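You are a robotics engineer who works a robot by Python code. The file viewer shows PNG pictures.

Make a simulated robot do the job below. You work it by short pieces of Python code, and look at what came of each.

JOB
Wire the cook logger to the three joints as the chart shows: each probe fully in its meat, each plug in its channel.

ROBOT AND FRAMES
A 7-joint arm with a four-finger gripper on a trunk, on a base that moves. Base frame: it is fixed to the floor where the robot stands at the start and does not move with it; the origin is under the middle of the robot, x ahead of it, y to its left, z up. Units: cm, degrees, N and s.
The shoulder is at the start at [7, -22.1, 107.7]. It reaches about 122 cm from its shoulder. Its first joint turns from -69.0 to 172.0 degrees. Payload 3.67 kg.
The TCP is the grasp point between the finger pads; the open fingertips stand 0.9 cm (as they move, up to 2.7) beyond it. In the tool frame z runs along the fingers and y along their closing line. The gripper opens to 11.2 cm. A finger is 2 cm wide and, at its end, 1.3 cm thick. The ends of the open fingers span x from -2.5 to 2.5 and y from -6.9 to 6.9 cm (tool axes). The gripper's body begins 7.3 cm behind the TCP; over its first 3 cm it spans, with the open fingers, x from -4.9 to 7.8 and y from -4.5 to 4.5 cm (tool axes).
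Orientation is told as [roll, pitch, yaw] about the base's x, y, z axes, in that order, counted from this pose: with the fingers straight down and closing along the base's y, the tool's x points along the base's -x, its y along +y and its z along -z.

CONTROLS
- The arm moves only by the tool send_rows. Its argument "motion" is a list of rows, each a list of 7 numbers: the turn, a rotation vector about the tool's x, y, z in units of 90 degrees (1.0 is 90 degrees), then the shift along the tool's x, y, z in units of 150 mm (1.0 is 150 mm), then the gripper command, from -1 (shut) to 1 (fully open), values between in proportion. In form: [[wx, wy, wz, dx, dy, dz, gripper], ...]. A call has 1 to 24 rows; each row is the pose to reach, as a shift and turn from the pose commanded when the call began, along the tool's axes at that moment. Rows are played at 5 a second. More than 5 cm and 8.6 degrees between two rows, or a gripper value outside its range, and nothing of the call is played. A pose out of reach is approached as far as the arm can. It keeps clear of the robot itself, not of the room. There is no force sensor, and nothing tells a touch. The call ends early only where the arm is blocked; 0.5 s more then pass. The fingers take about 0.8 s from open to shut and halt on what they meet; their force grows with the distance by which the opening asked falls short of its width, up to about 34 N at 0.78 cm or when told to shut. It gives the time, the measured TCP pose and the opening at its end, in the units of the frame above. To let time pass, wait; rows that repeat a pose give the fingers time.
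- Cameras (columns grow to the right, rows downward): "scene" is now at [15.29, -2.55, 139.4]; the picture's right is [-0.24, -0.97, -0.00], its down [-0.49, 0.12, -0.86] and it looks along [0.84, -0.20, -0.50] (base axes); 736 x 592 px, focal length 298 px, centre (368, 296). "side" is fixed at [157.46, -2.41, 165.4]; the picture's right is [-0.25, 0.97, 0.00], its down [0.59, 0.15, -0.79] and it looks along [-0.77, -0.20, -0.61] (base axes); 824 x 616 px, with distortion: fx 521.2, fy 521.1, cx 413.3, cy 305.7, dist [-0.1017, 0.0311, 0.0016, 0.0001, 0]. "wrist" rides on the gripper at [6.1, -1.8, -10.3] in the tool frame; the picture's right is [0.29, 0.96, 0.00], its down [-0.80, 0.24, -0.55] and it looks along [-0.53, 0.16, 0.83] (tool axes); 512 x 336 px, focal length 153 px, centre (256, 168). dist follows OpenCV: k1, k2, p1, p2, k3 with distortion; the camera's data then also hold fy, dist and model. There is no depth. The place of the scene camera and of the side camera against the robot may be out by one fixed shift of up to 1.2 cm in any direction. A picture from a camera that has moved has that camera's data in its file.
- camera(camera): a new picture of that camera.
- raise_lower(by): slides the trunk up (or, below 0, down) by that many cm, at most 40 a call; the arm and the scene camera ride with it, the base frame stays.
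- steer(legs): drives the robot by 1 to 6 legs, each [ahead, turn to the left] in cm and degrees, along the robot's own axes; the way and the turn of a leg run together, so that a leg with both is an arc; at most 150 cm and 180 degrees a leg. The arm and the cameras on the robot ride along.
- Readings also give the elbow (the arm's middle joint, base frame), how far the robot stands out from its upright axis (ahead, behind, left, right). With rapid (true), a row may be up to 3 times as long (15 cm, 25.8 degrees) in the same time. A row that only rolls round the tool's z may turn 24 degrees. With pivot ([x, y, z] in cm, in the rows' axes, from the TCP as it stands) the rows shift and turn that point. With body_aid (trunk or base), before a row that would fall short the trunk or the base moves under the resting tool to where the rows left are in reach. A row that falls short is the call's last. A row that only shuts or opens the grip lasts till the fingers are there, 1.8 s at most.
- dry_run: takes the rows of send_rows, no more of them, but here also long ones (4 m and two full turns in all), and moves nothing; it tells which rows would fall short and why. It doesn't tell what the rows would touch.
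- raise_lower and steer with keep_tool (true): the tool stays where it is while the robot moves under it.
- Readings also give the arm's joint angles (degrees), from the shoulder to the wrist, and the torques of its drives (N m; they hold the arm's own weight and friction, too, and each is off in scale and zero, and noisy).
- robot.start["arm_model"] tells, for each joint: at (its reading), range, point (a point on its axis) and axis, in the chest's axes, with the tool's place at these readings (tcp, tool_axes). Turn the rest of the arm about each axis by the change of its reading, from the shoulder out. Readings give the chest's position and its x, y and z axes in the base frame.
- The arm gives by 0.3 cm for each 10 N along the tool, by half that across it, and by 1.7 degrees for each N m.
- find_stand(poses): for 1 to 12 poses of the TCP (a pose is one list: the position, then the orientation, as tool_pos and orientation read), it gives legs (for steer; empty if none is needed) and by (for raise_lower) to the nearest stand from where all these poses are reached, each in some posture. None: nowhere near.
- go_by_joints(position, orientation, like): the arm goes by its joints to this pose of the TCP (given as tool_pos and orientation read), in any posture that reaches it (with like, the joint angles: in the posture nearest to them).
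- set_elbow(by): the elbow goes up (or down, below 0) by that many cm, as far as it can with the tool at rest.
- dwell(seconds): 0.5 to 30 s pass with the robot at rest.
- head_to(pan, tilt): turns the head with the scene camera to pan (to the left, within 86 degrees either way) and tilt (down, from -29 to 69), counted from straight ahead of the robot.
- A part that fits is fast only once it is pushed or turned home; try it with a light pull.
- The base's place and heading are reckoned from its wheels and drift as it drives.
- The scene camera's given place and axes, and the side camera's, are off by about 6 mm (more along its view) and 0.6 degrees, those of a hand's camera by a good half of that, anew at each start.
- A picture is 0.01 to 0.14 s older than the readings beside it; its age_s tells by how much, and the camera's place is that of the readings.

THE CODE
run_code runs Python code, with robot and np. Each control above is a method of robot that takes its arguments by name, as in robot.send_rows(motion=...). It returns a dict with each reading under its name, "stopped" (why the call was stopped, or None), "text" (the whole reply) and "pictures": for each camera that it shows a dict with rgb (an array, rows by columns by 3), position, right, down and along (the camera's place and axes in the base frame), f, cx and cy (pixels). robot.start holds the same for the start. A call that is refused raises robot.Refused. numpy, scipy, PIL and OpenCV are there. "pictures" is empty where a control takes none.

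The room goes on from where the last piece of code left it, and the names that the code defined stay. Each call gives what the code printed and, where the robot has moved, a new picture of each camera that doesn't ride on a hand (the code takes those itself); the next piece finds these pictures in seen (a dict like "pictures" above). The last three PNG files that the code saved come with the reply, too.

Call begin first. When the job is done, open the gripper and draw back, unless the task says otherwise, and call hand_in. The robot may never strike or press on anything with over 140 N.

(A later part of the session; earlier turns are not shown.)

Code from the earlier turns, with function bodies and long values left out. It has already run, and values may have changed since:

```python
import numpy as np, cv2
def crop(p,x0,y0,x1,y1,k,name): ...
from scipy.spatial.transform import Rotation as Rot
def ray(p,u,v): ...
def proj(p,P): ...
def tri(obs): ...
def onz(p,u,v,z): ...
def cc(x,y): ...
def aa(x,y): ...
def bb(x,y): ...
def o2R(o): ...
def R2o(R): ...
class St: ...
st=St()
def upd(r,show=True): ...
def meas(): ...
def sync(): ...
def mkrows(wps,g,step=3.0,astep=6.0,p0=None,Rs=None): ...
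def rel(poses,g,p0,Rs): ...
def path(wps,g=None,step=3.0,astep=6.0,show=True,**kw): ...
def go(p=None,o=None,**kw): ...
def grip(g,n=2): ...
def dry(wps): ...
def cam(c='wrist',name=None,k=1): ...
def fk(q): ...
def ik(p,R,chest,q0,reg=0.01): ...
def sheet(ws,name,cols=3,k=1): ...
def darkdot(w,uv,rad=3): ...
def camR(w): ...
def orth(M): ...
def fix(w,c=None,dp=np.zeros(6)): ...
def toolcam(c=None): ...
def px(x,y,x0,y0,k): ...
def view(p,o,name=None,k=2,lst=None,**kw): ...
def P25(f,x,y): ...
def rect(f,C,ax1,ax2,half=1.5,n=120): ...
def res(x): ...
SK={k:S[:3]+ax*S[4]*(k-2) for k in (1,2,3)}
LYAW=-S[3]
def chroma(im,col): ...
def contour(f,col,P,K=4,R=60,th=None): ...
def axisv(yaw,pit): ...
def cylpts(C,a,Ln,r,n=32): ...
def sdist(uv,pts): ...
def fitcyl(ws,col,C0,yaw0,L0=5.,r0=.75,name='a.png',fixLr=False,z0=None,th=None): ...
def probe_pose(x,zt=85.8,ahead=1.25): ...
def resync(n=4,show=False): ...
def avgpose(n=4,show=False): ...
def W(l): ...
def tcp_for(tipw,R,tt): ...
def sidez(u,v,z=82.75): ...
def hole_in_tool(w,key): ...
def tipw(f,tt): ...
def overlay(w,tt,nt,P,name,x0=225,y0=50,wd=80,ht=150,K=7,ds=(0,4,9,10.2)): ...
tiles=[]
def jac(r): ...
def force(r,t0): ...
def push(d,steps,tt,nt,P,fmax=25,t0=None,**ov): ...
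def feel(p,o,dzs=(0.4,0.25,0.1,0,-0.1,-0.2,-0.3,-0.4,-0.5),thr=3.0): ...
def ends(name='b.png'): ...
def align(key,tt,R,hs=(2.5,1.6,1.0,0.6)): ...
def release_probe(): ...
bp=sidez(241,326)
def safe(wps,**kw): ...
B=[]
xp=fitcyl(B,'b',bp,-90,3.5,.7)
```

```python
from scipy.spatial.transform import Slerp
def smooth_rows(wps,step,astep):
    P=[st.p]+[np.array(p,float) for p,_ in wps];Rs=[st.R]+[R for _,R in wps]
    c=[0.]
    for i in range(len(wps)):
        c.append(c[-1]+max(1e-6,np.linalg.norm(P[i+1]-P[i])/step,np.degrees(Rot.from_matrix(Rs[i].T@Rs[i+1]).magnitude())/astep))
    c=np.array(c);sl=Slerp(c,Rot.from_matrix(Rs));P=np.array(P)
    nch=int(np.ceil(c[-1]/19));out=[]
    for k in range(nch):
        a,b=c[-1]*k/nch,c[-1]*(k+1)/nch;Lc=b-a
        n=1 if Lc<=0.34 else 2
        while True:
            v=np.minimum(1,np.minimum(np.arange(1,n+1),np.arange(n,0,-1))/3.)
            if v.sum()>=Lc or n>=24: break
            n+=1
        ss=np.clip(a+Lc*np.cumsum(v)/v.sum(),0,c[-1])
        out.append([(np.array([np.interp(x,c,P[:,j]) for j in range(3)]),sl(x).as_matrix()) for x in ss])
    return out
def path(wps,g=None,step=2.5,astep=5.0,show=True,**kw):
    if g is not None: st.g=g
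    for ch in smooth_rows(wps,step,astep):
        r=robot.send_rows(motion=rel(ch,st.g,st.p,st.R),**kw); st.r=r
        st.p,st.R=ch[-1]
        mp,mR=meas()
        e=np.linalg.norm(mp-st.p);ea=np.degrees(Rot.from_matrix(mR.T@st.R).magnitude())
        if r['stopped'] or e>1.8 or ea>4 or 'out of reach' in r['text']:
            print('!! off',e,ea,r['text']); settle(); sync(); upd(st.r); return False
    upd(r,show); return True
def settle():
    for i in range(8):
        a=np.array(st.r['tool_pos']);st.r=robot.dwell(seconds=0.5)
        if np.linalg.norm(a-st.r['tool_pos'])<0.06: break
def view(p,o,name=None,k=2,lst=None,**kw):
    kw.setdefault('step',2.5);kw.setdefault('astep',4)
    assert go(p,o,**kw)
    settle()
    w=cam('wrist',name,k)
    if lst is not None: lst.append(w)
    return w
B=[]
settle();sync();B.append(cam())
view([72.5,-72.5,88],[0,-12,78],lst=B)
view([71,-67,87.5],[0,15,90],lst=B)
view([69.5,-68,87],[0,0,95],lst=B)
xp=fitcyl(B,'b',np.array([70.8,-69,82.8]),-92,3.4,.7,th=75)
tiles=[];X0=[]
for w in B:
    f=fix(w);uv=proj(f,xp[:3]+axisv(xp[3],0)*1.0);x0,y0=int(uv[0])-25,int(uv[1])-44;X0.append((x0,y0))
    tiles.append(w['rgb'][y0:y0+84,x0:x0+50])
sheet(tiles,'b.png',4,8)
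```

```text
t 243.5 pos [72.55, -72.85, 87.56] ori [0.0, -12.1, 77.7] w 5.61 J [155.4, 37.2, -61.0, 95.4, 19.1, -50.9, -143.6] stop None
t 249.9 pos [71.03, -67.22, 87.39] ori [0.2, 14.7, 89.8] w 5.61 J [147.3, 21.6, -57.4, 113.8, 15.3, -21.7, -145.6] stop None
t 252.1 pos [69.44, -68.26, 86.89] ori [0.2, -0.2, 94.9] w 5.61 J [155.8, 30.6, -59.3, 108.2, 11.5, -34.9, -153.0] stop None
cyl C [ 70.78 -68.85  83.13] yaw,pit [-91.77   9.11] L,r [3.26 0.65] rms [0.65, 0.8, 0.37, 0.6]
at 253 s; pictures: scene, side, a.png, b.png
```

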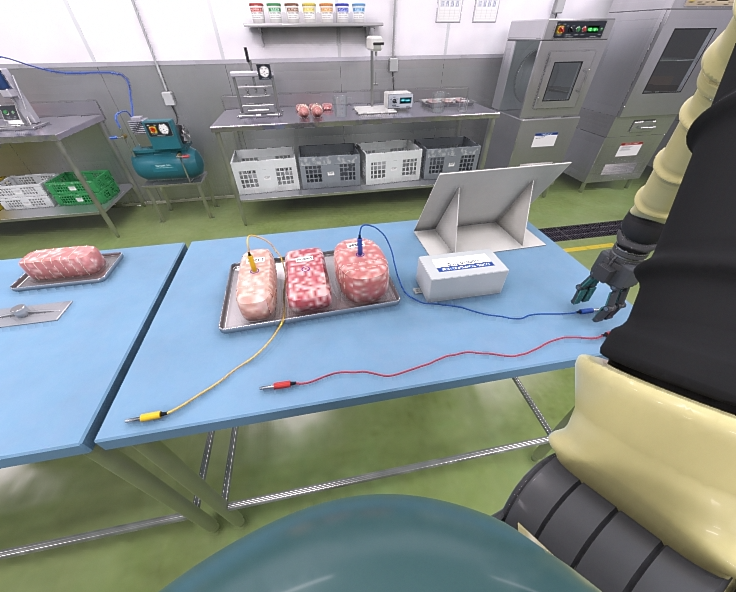

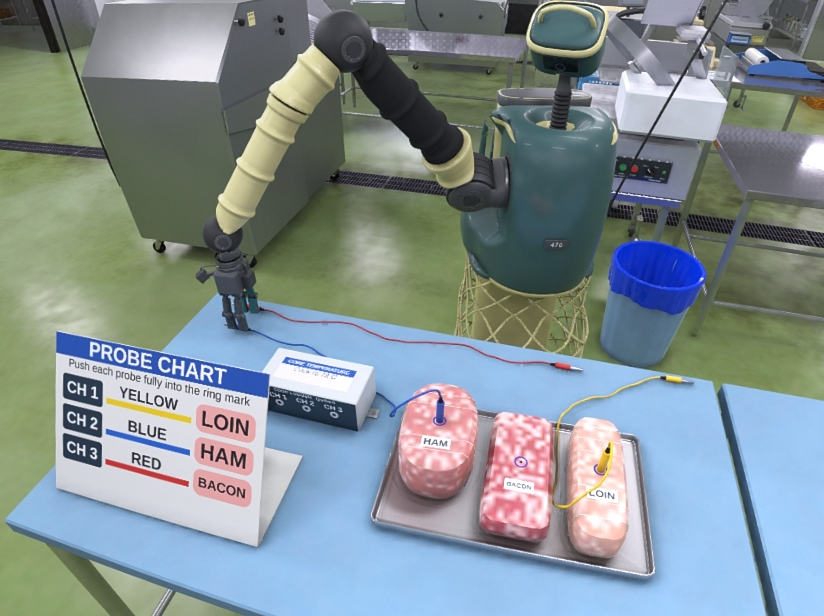

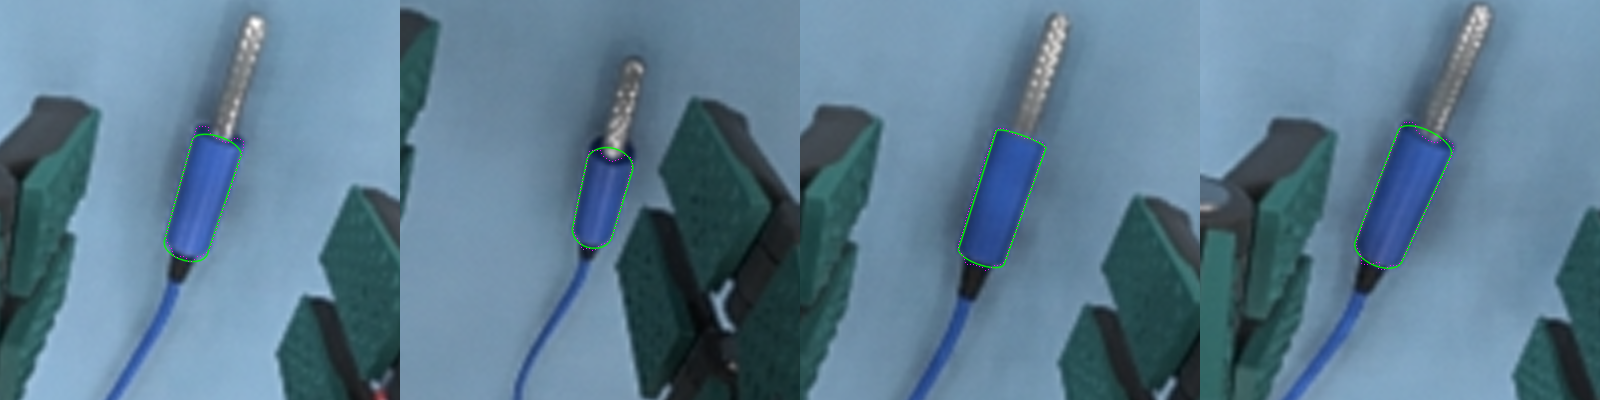

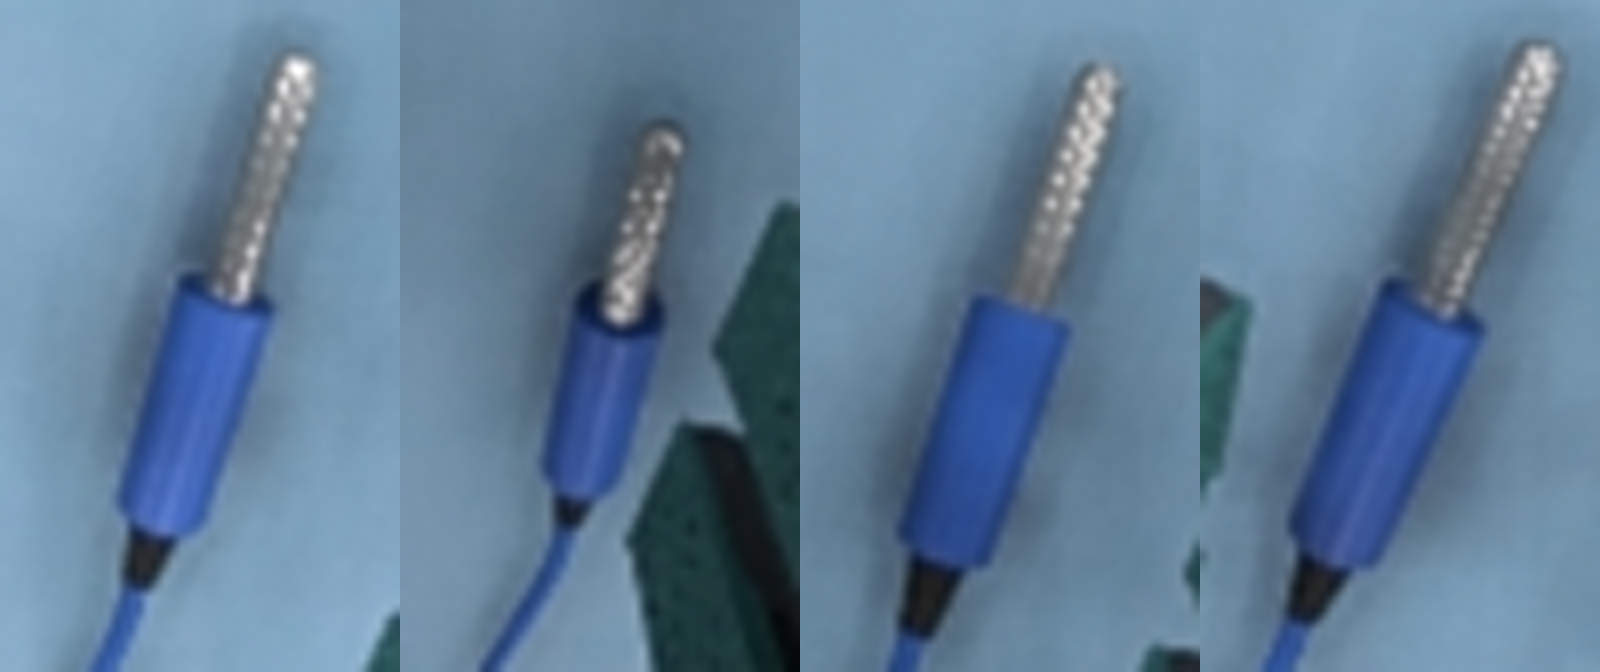

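```python
def trih(ws,X0,pts,K,wd): return tri([(fix(w),*px(x-wd*K*i,y,*X0[i],K)) for i,(w,(x,y)) in enumerate(zip(ws,pts))])
pt=trih(B,X0,[(297,73),(662,142),(1098,84),(1537,63)],8,50)
pf=trih(B,X0,[(226,297),(620,308),(1022,308),(1435,308)],8,50)
pr=trih(B,X0,[(137,585),(568,523),(916,634),(1305,617)],8,50)
print(pt,pf,pr,sep='\n');print(np.linalg.norm(pt[0]-pf[0]),np.linalg.norm(pr[0]-pf[0]))
d=pt[0]-pr[0];print(np.degrees(np.arctan2(d[1],d[0])),np.degrees(np.arcsin(d[2]/np.linalg.norm(d))))
```

```text
(array([ 70.55, -73.3 ,  82.9 ]), array([0.09, 0.03, 0.04, 0.06]))
(array([ 70.67, -70.52,  82.81]), array([0.05, 0.02, 0.04, 0.07]))
(array([ 70.88, -65.99,  82.89]), array([0.05, 0.02, 0.02, 0.04]))
2.7860378464307747 4.534291211985511
-92.5925112360055 0.06956423527478159
at 253 s; pictures: none, as the robot has not moved
```

```python
nb=axisv(-92.6,0);Fb=np.array([70.675,-70.52,82.85])
p=Fb-nb*3.0;p[2]=84.7;o=[0,0,87.4]
go(p+[0,0,2],o,g=-0.45,step=1.5,astep=3);settle()
f=fix(cam());st.p,st.R=f['tp2'],f['tR2']
go(p+[0,0,0.8],o,step=1);settle()
dz=feel(p,o,dzs=(0.5,0.35,0.2,0.1,0,-0.1,-0.2,-0.3,-0.4));print(dz)
w=cam();f=fix(w);print(f['tp2'],R2o(f['tR2']))
```

```text
t 254.4 pos [70.96, -67.68, 86.62] ori [-0.1, -0.2, 87.3] w 3.08 J [153.0, 29.4, -58.6, 107.6, 16.5, -35.4, -148.6] stop None
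t 256.0 pos [70.78, -67.48, 85.4] ori [0.5, 0.2, 87.3] w 3.08 J [152.0, 29.8, -57.9, 107.8, 16.3, -34.4, -148.1] stop None
0.5 [-0.21  0.04 -0.19] [0. 0. 0.]
0.35 [-0.12  0.02  0.03] [0. 0. 0.]
0.2 [-0.01 -0.02 -0.03] [ 0.4 -0.2 -0.4]
0.1 [-0.18 -0.01 -0.04] [0.3 0.5 0.2]
0 [-0.15 -0.05  0.02] [0.4 1.2 1.7]
-0.1 [-0.15 -0.05  0.11] [-0.3  2.1  4.2]
-0.1
[ 70.7  -67.55  84.76] [ 0.3   0.1  87.47]
at 263 s; pictures: scene, side
```

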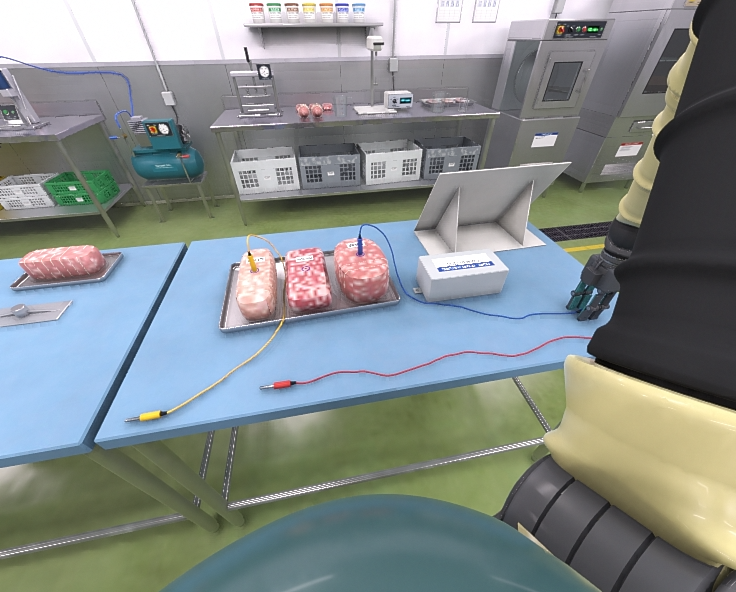

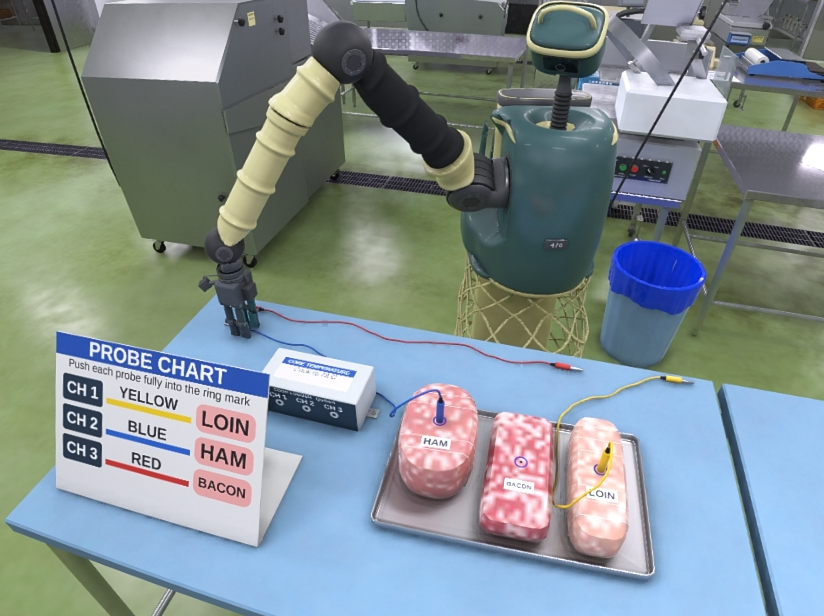

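```python
go(p+[0.12,0,0.15],o,step=1);settle()
w0=cam()
grip(-0.68,3);grip(-1,3);settle()
w1=cam()
for w in (w0,w1): f=fix(w);print(f['tp2'],R2o(f['tR2']),'front',f['tR2'].T@(Fb-f['tp2']),'n',f['tR2'].T@nb)
go(st.p+[0,0,4],step=1);settle()
w2=cam()
pn=np.array([1.,0,0]);ptip=np.array([6.1,0,2.0])
PD=(0,0.32,3.1,6.5,7.65)
sheet([overlay(w,ptip,pn,None,None,K=7,ds=PD,y0=50,ht=130) for w in (w0,w1,w2)],'a.png',3)
```

```text
t 263.0 pos [70.93, -67.47, 84.91] ori [0.4, 0.1, 87.4] w 3.08 J [151.7, 30.3, -57.6, 107.7, 16.1, -34.0, -147.9] stop None
t 264.5 pos [70.9, -67.47, 84.89] ori [0.5, 0.1, 87.4] w 1.78 J [151.7, 30.3, -57.6, 107.7, 16.1, -34.0, -147.9] stop None
t 265.5 pos [70.89, -67.46, 84.94] ori [0.5, 0.1, 87.4] w 1.43 J [151.7, 30.3, -57.6, 107.7, 16.0, -34.0, -147.9] stop None
[ 70.94 -67.51  84.86] [ 0.43  0.2  87.38] front [3.01 0.11 2.02] n [ 1. -0.  0.]
[ 70.91 -67.5   84.86] [ 0.51  0.11 87.38] front [3.03 0.08 2.02] n [ 1. -0.  0.]
t 267.5 pos [70.8, -67.56, 88.95] ori [0.5, 0.1, 87.4] w 1.43 J [154.0, 27.5, -59.2, 107.5, 14.9, -37.6, -147.0] stop None
at 268 s; pictures: scene, side, a.png
```

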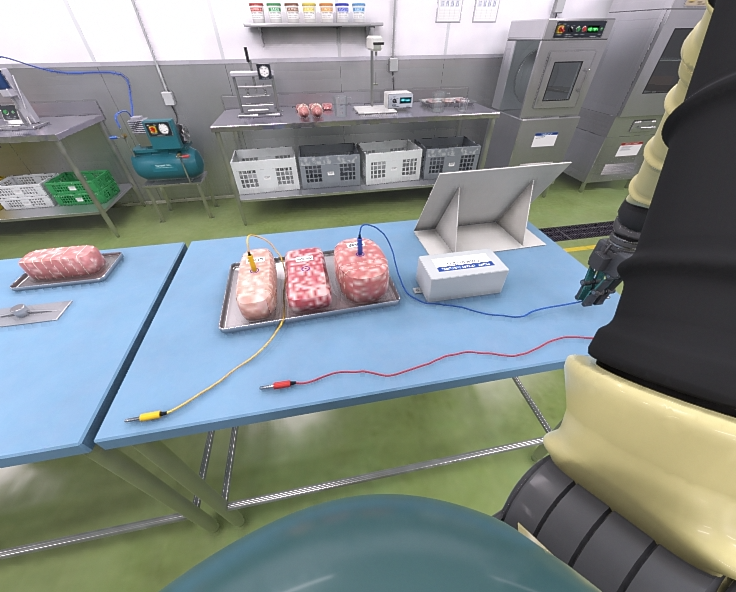

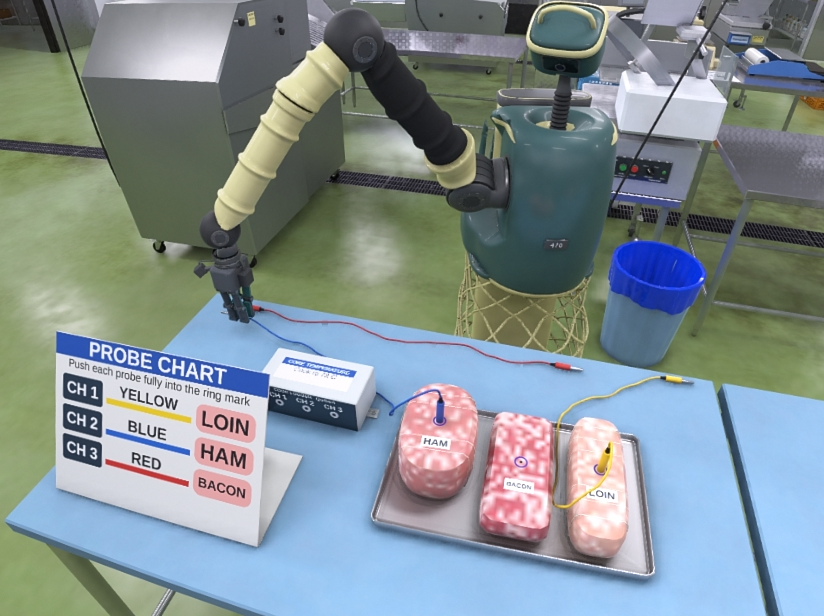

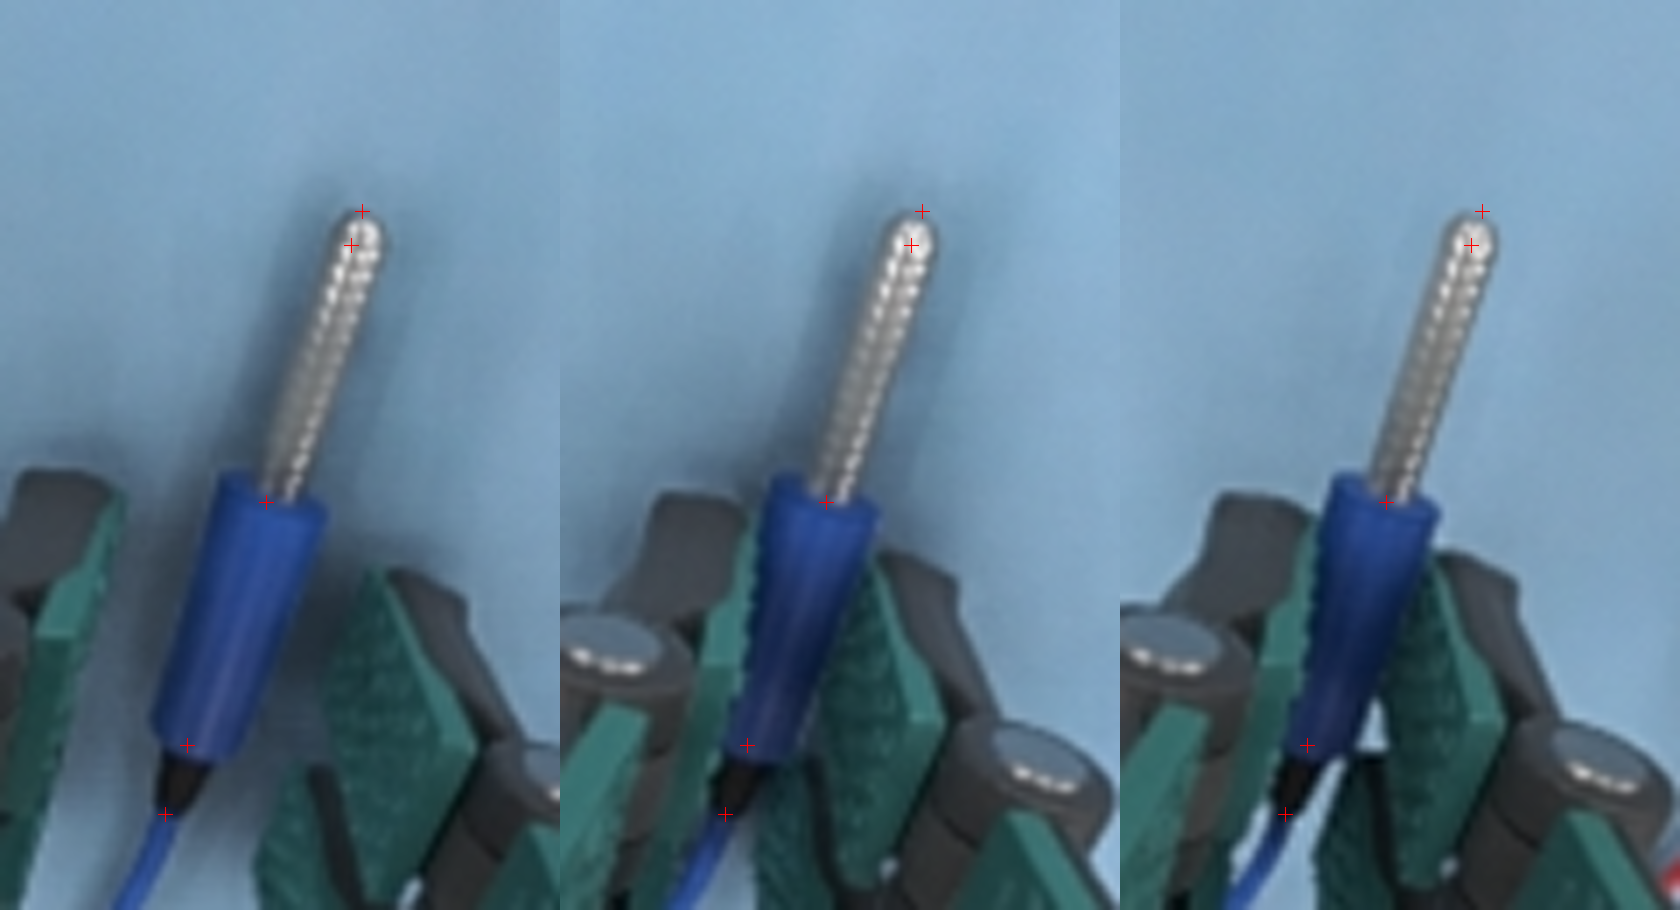

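```python
ptip=np.array([6.12,0.01,2.01])
WP=W([[74,-60,100,0,0,87],[80,-44,118,0,0,60],[88,-33,126,0,0,30],[102,-28,125,0,0,0],[110,-28,113,0,0,0],[112,-29,97,0,0,0]])
print(dry(WP))
safe(WP[:4],step=2.5,astep=4)
ends()
```

```text
every row is in reach
t 276.1 pos [102.32, -27.93, 124.67] ori [0.0, 0.5, 0.1] w 1.43 J [137.1, -10.4, -58.2, 71.6, 40.1, -90.0, -32.6] stop None
at 276 s; pictures: scene, side, b.png
```

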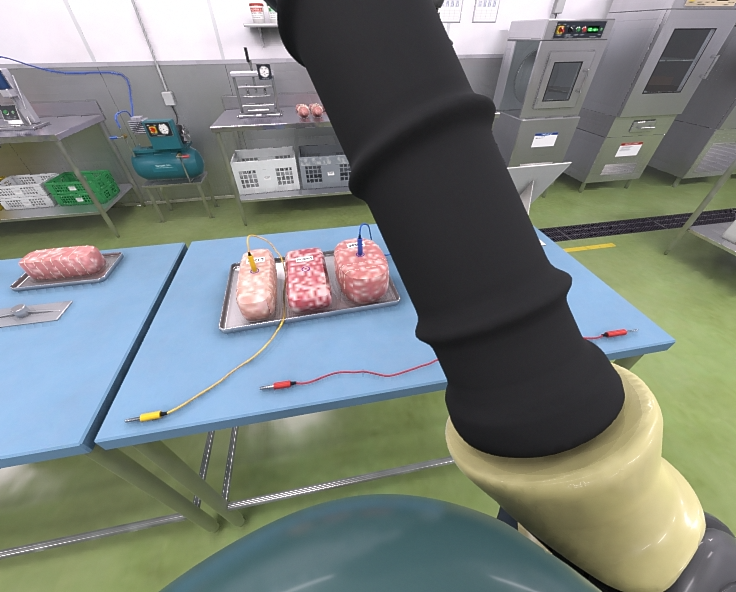

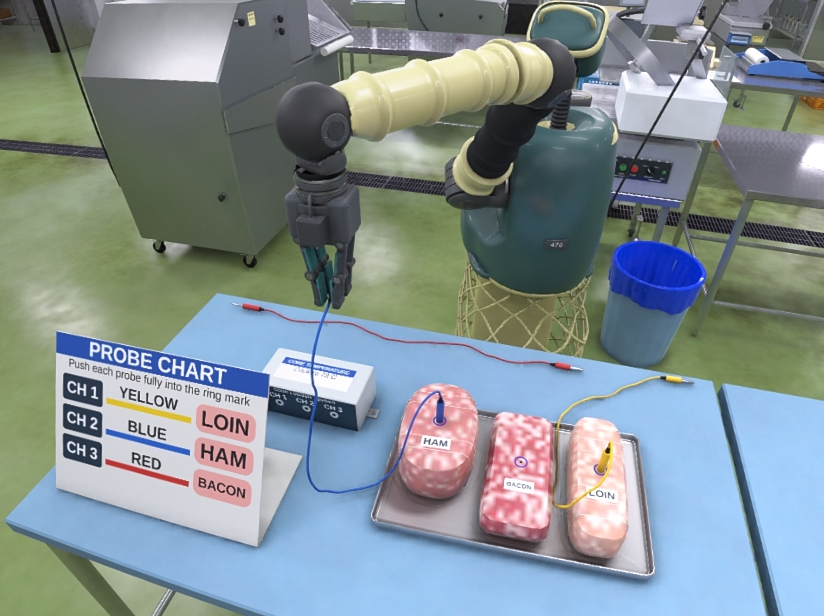

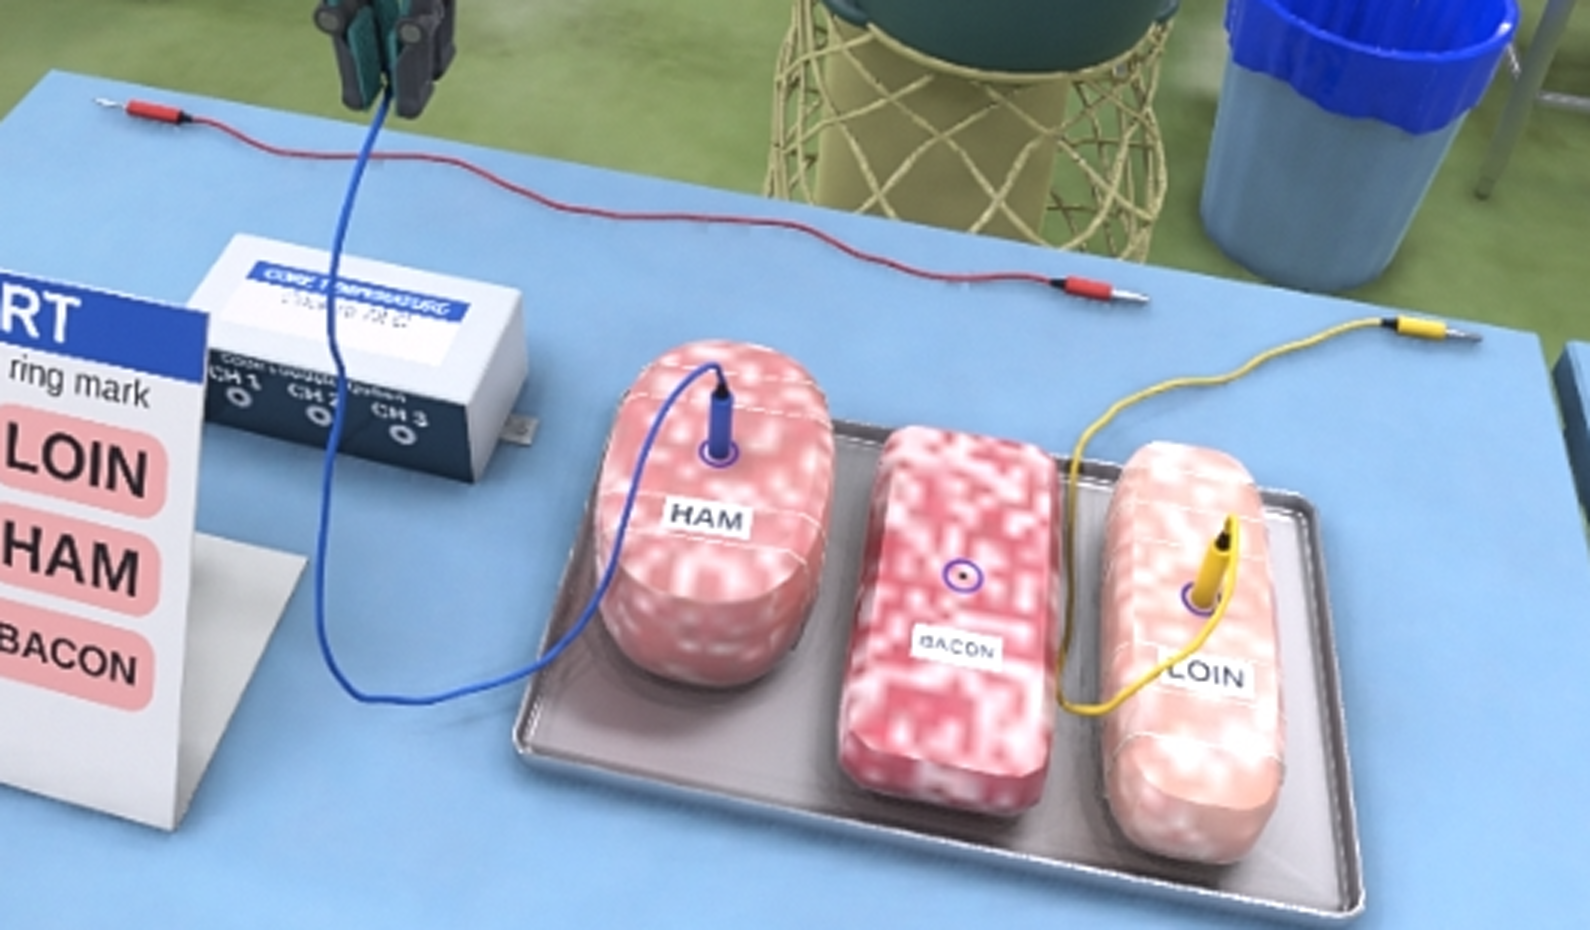

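```python
safe(W([[109,-27,113,0,0,0],[111,-27,98,0,0,0],[104,-29,91,0,0,LYAW]]),step=2,astep=4);settle()
ends()
w=cam('wrist','a.png',2)
```

```text
t 282.7 pos [103.97, -28.93, 90.54] ori [-0.4, 0.3, -1.3] w 1.43 J [121.5, -9.6, -49.3, 86.6, 51.9, -62.8, -39.5] stop None
at 283 s; pictures: scene, side, b.png, a.png
```

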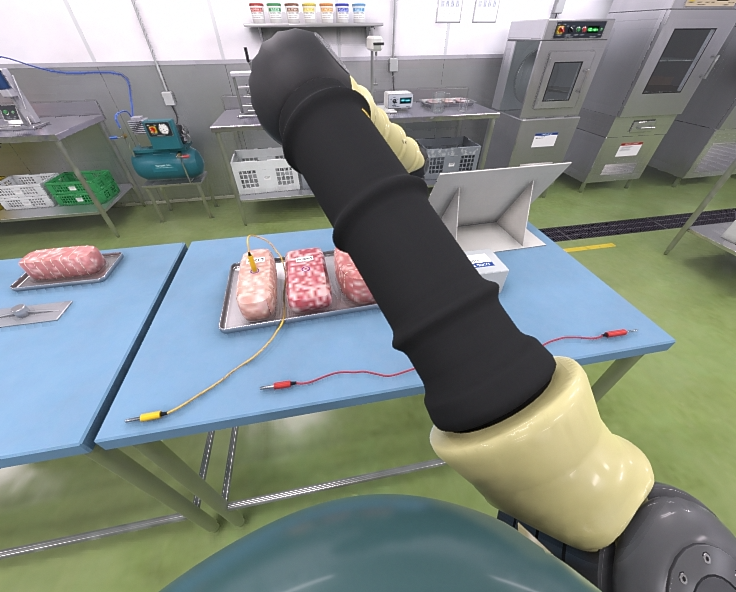

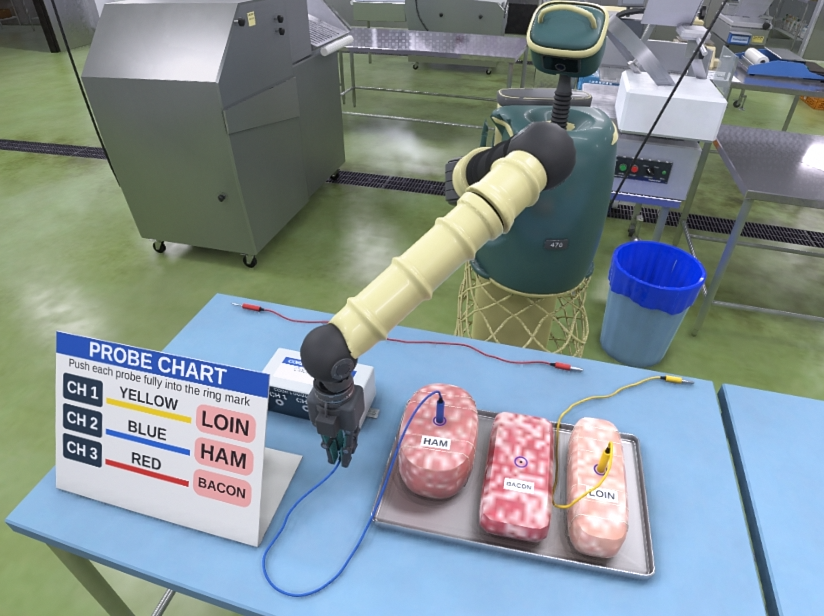

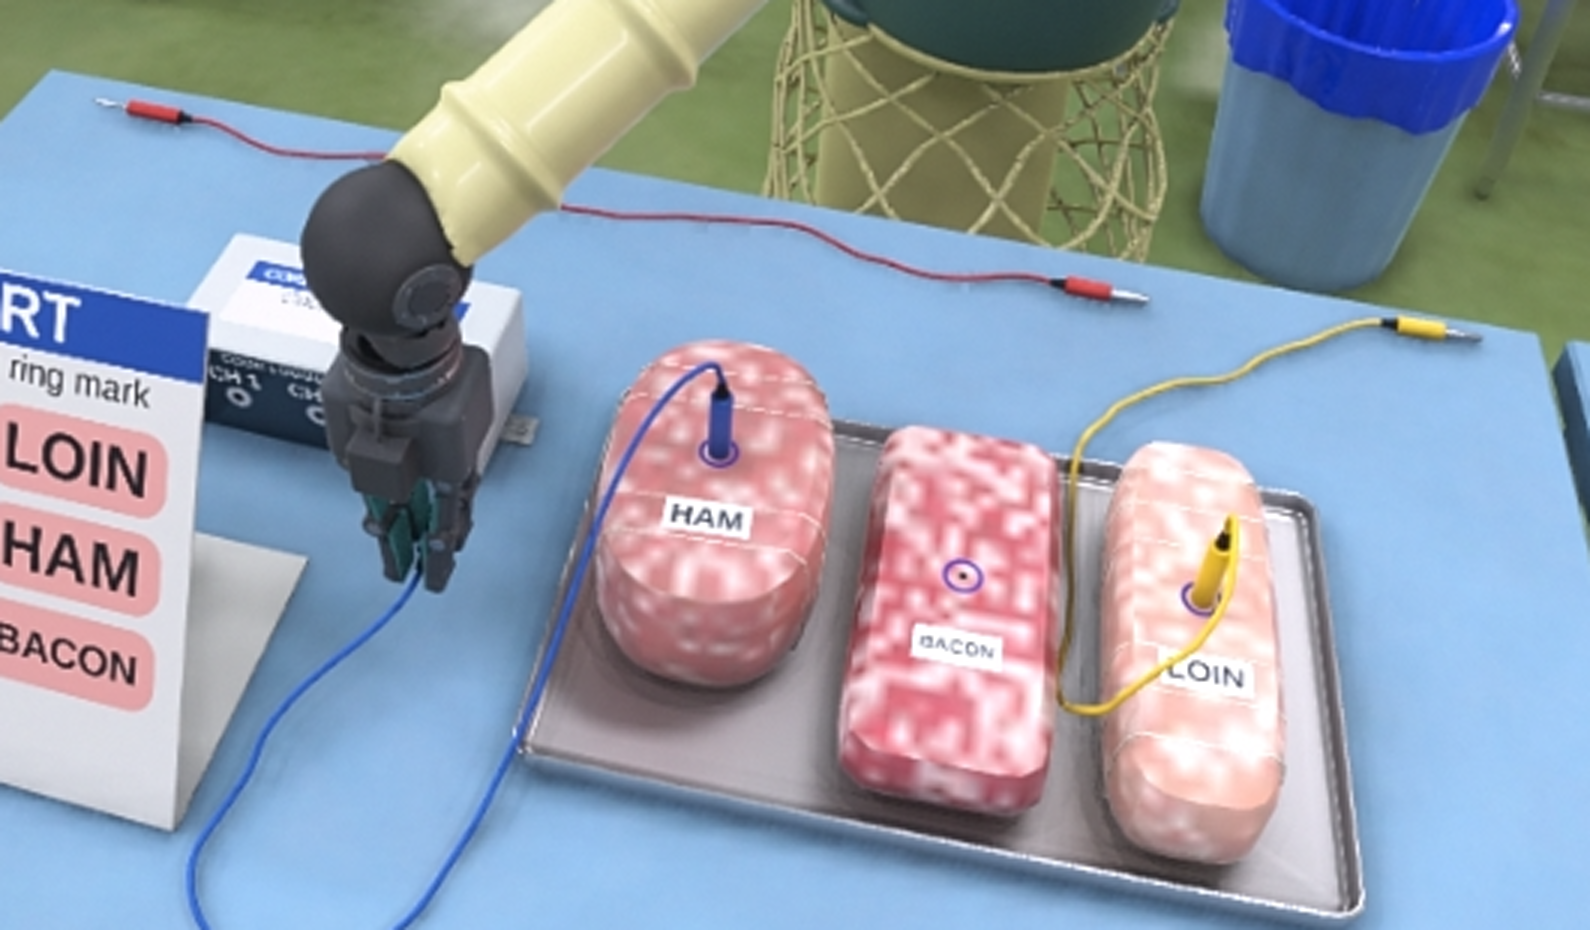

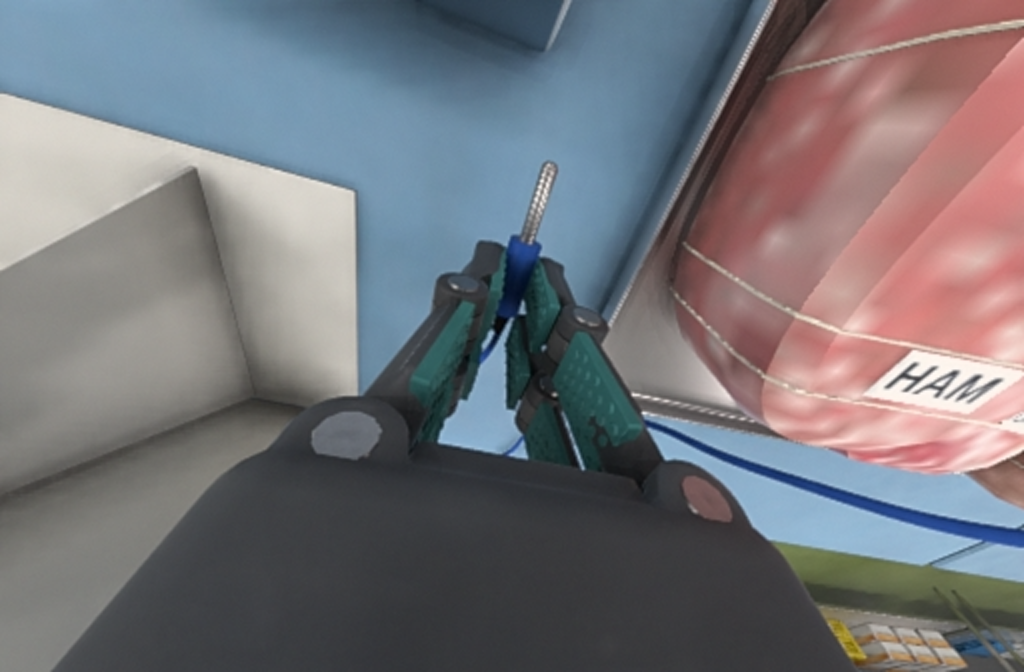

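```python
f=fix(w);print(onz(f,*px(545,51,0,0,2),82.28),onz(f,*px(356,191,0,0,2),82.39))
st.p,st.R=f['tp2'],f['tR2']
Rp=o2R([0,0,LYAW]);din=Rp@pn;print(din)
T=tcp_for(SK[2]-din*0.8,Rp,ptip);print(T)
safe([(np.array([T[0]+0.4,-31,T[2]+0.5]),Rp),(T,Rp)],step=1.5);settle()
def plugstate(k,tt,name='a.png'):
    w=cam();f=fix(w);T=tipw(f,tt);print('tip-socket',T-SK[k],'ori',R2o(f['tR2']),'lag',f['tp2']-st.p)
    overlay(w,tt,pn,SK[k],name,K=7,ds=PD,x0=205,wd=130,y0=30,ht=140);return w,f,T
w,f,T=plugstate(2,ptip)
ends()
```

```text
[ 93.94 -29.82  82.28] [102.29 -38.13  82.39]
[-1.    0.02  0.  ]
[100.72 -40.73  88.04]
t 286.0 pos [100.87, -41.01, 88.2] ori [0.4, 0.2, -1.4] w 1.43 J [121.2, -0.7, -51.7, 87.9, 51.5, -59.9, -49.0] stop None
tip-socket [ 0.88 -0.08  0.1 ] ori [ 0.28  0.18 -1.34] lag [ 0.09 -0.08  0.09]
at 287 s; pictures: scene, side, a.png, b.png
```

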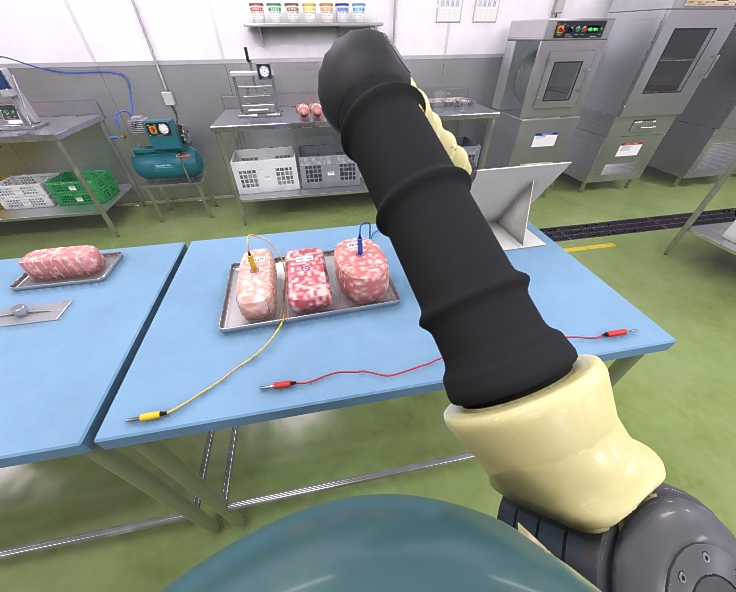

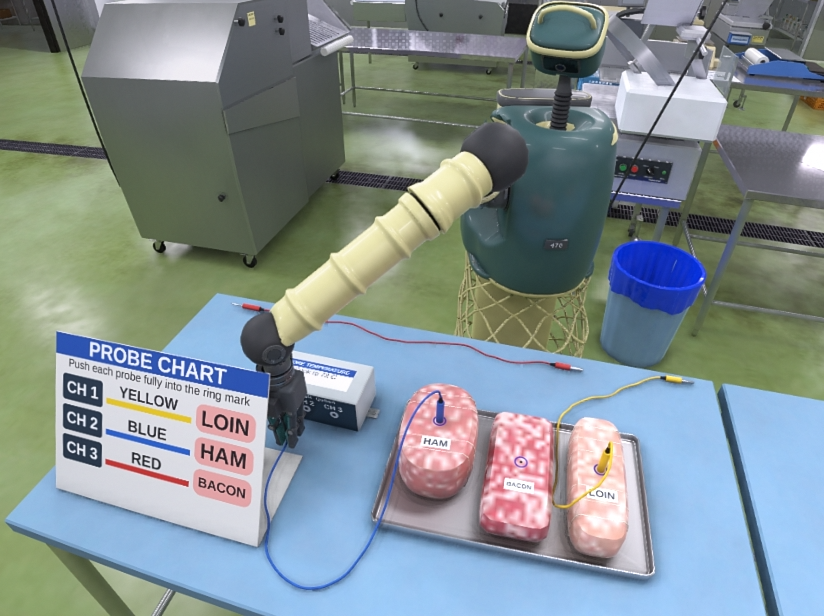

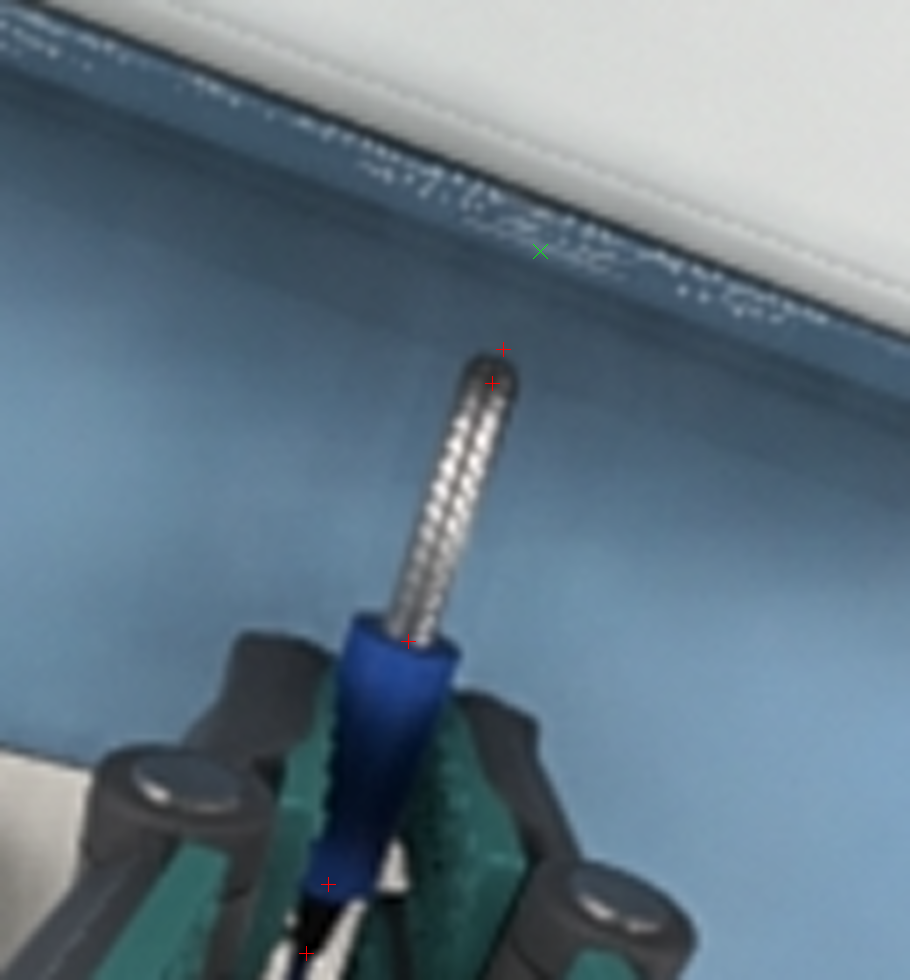

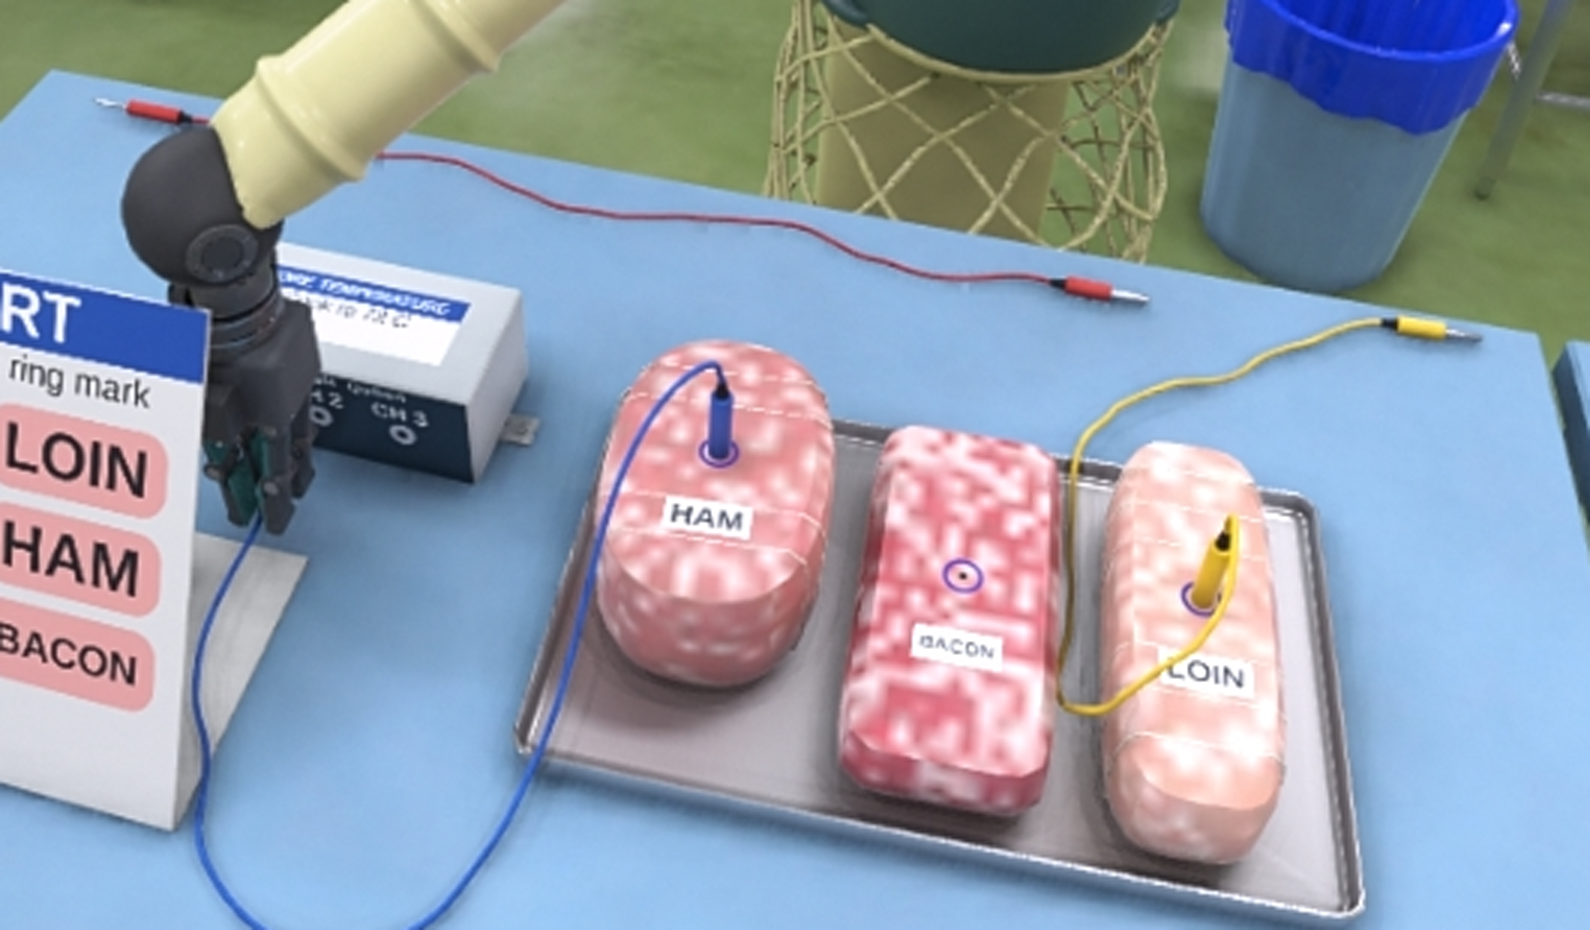

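```python
def fine(k,tt,gaps=(0.8,0.65,0.5,0.4)):
    # estimate the offset between commanded and true pose over several small moves
    offs=[];rots=[]
    for g_ in gaps:
        go(tcp_for(SK[k]-din*g_,Rp,tt),Rp,show=False);settle()
        f=fix(cam());offs.append(f['tp2']-st.p);rots.append(Rot.from_matrix(f['tR2']@st.R.T).as_rotvec())
    offs=np.array(offs);print(offs,np.degrees(np.mean(rots,0)))
    st.p=st.p+offs.mean(0);st.R=Rot.from_rotvec(np.mean(rots,0)).as_matrix()@st.R
    go(tcp_for(SK[k]-din*0.3,Rp,tt),Rp,show=False);settle()
fine(2,ptip)
OV=dict(ds=PD,x0=225,wd=80,y0=40,ht=140)
push(din,[0.15,0.15,0.15,0.15,0.2,0.2,0.3],ptip,pn,SK[2],fmax=9,**OV)
```

```text
[[ 0.09 -0.08  0.09]
 [ 0.14 -0.2   0.05]
 [ 0.04 -0.34  0.13]
 [ 0.14 -0.18 -0.01]] [ 0.33  0.18 -0.07]
depth -0.09 tip-hole [ 0.09 -0.02  0.05] lag [-0.06 -0.    0.07] F [-0. -0. -0.] w 1.43
depth -0.03 tip-hole [ 0.03 -0.06 -0.06] lag [ 0.02 -0.05 -0.05] F [ 0.5 -0.7 -0.2] w 1.43
depth 0.11 tip-hole [-0.11 -0.07 -0.1 ] lag [ 0.03 -0.05 -0.08] F [ 0.1  0.2 -0.2] w 1.43
depth 0.31 tip-hole [-0.31  0.03 -0.  ] lag [-0.02  0.04  0.01] F [ 1.9 -1.3  0.4] w 1.43
depth 0.41 tip-hole [-0.41 -0.03  0.04] lag [ 0.09 -0.01  0.04] F [ 0.8 -0.9  1.3] w 1.43
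depth 0.77 tip-hole [-0.77 -0.04  0.1 ] lag [-0.07 -0.05  0.1 ] F [ 0.3 -0.2  2. ] w 1.43
depth 1.00 tip-hole [-1.   -0.06  0.02] lag [-0.01 -0.04  0.04] F [ 1.3 -1.9  2. ] w 1.43
at 301 s; pictures: scene, side, a.png
```

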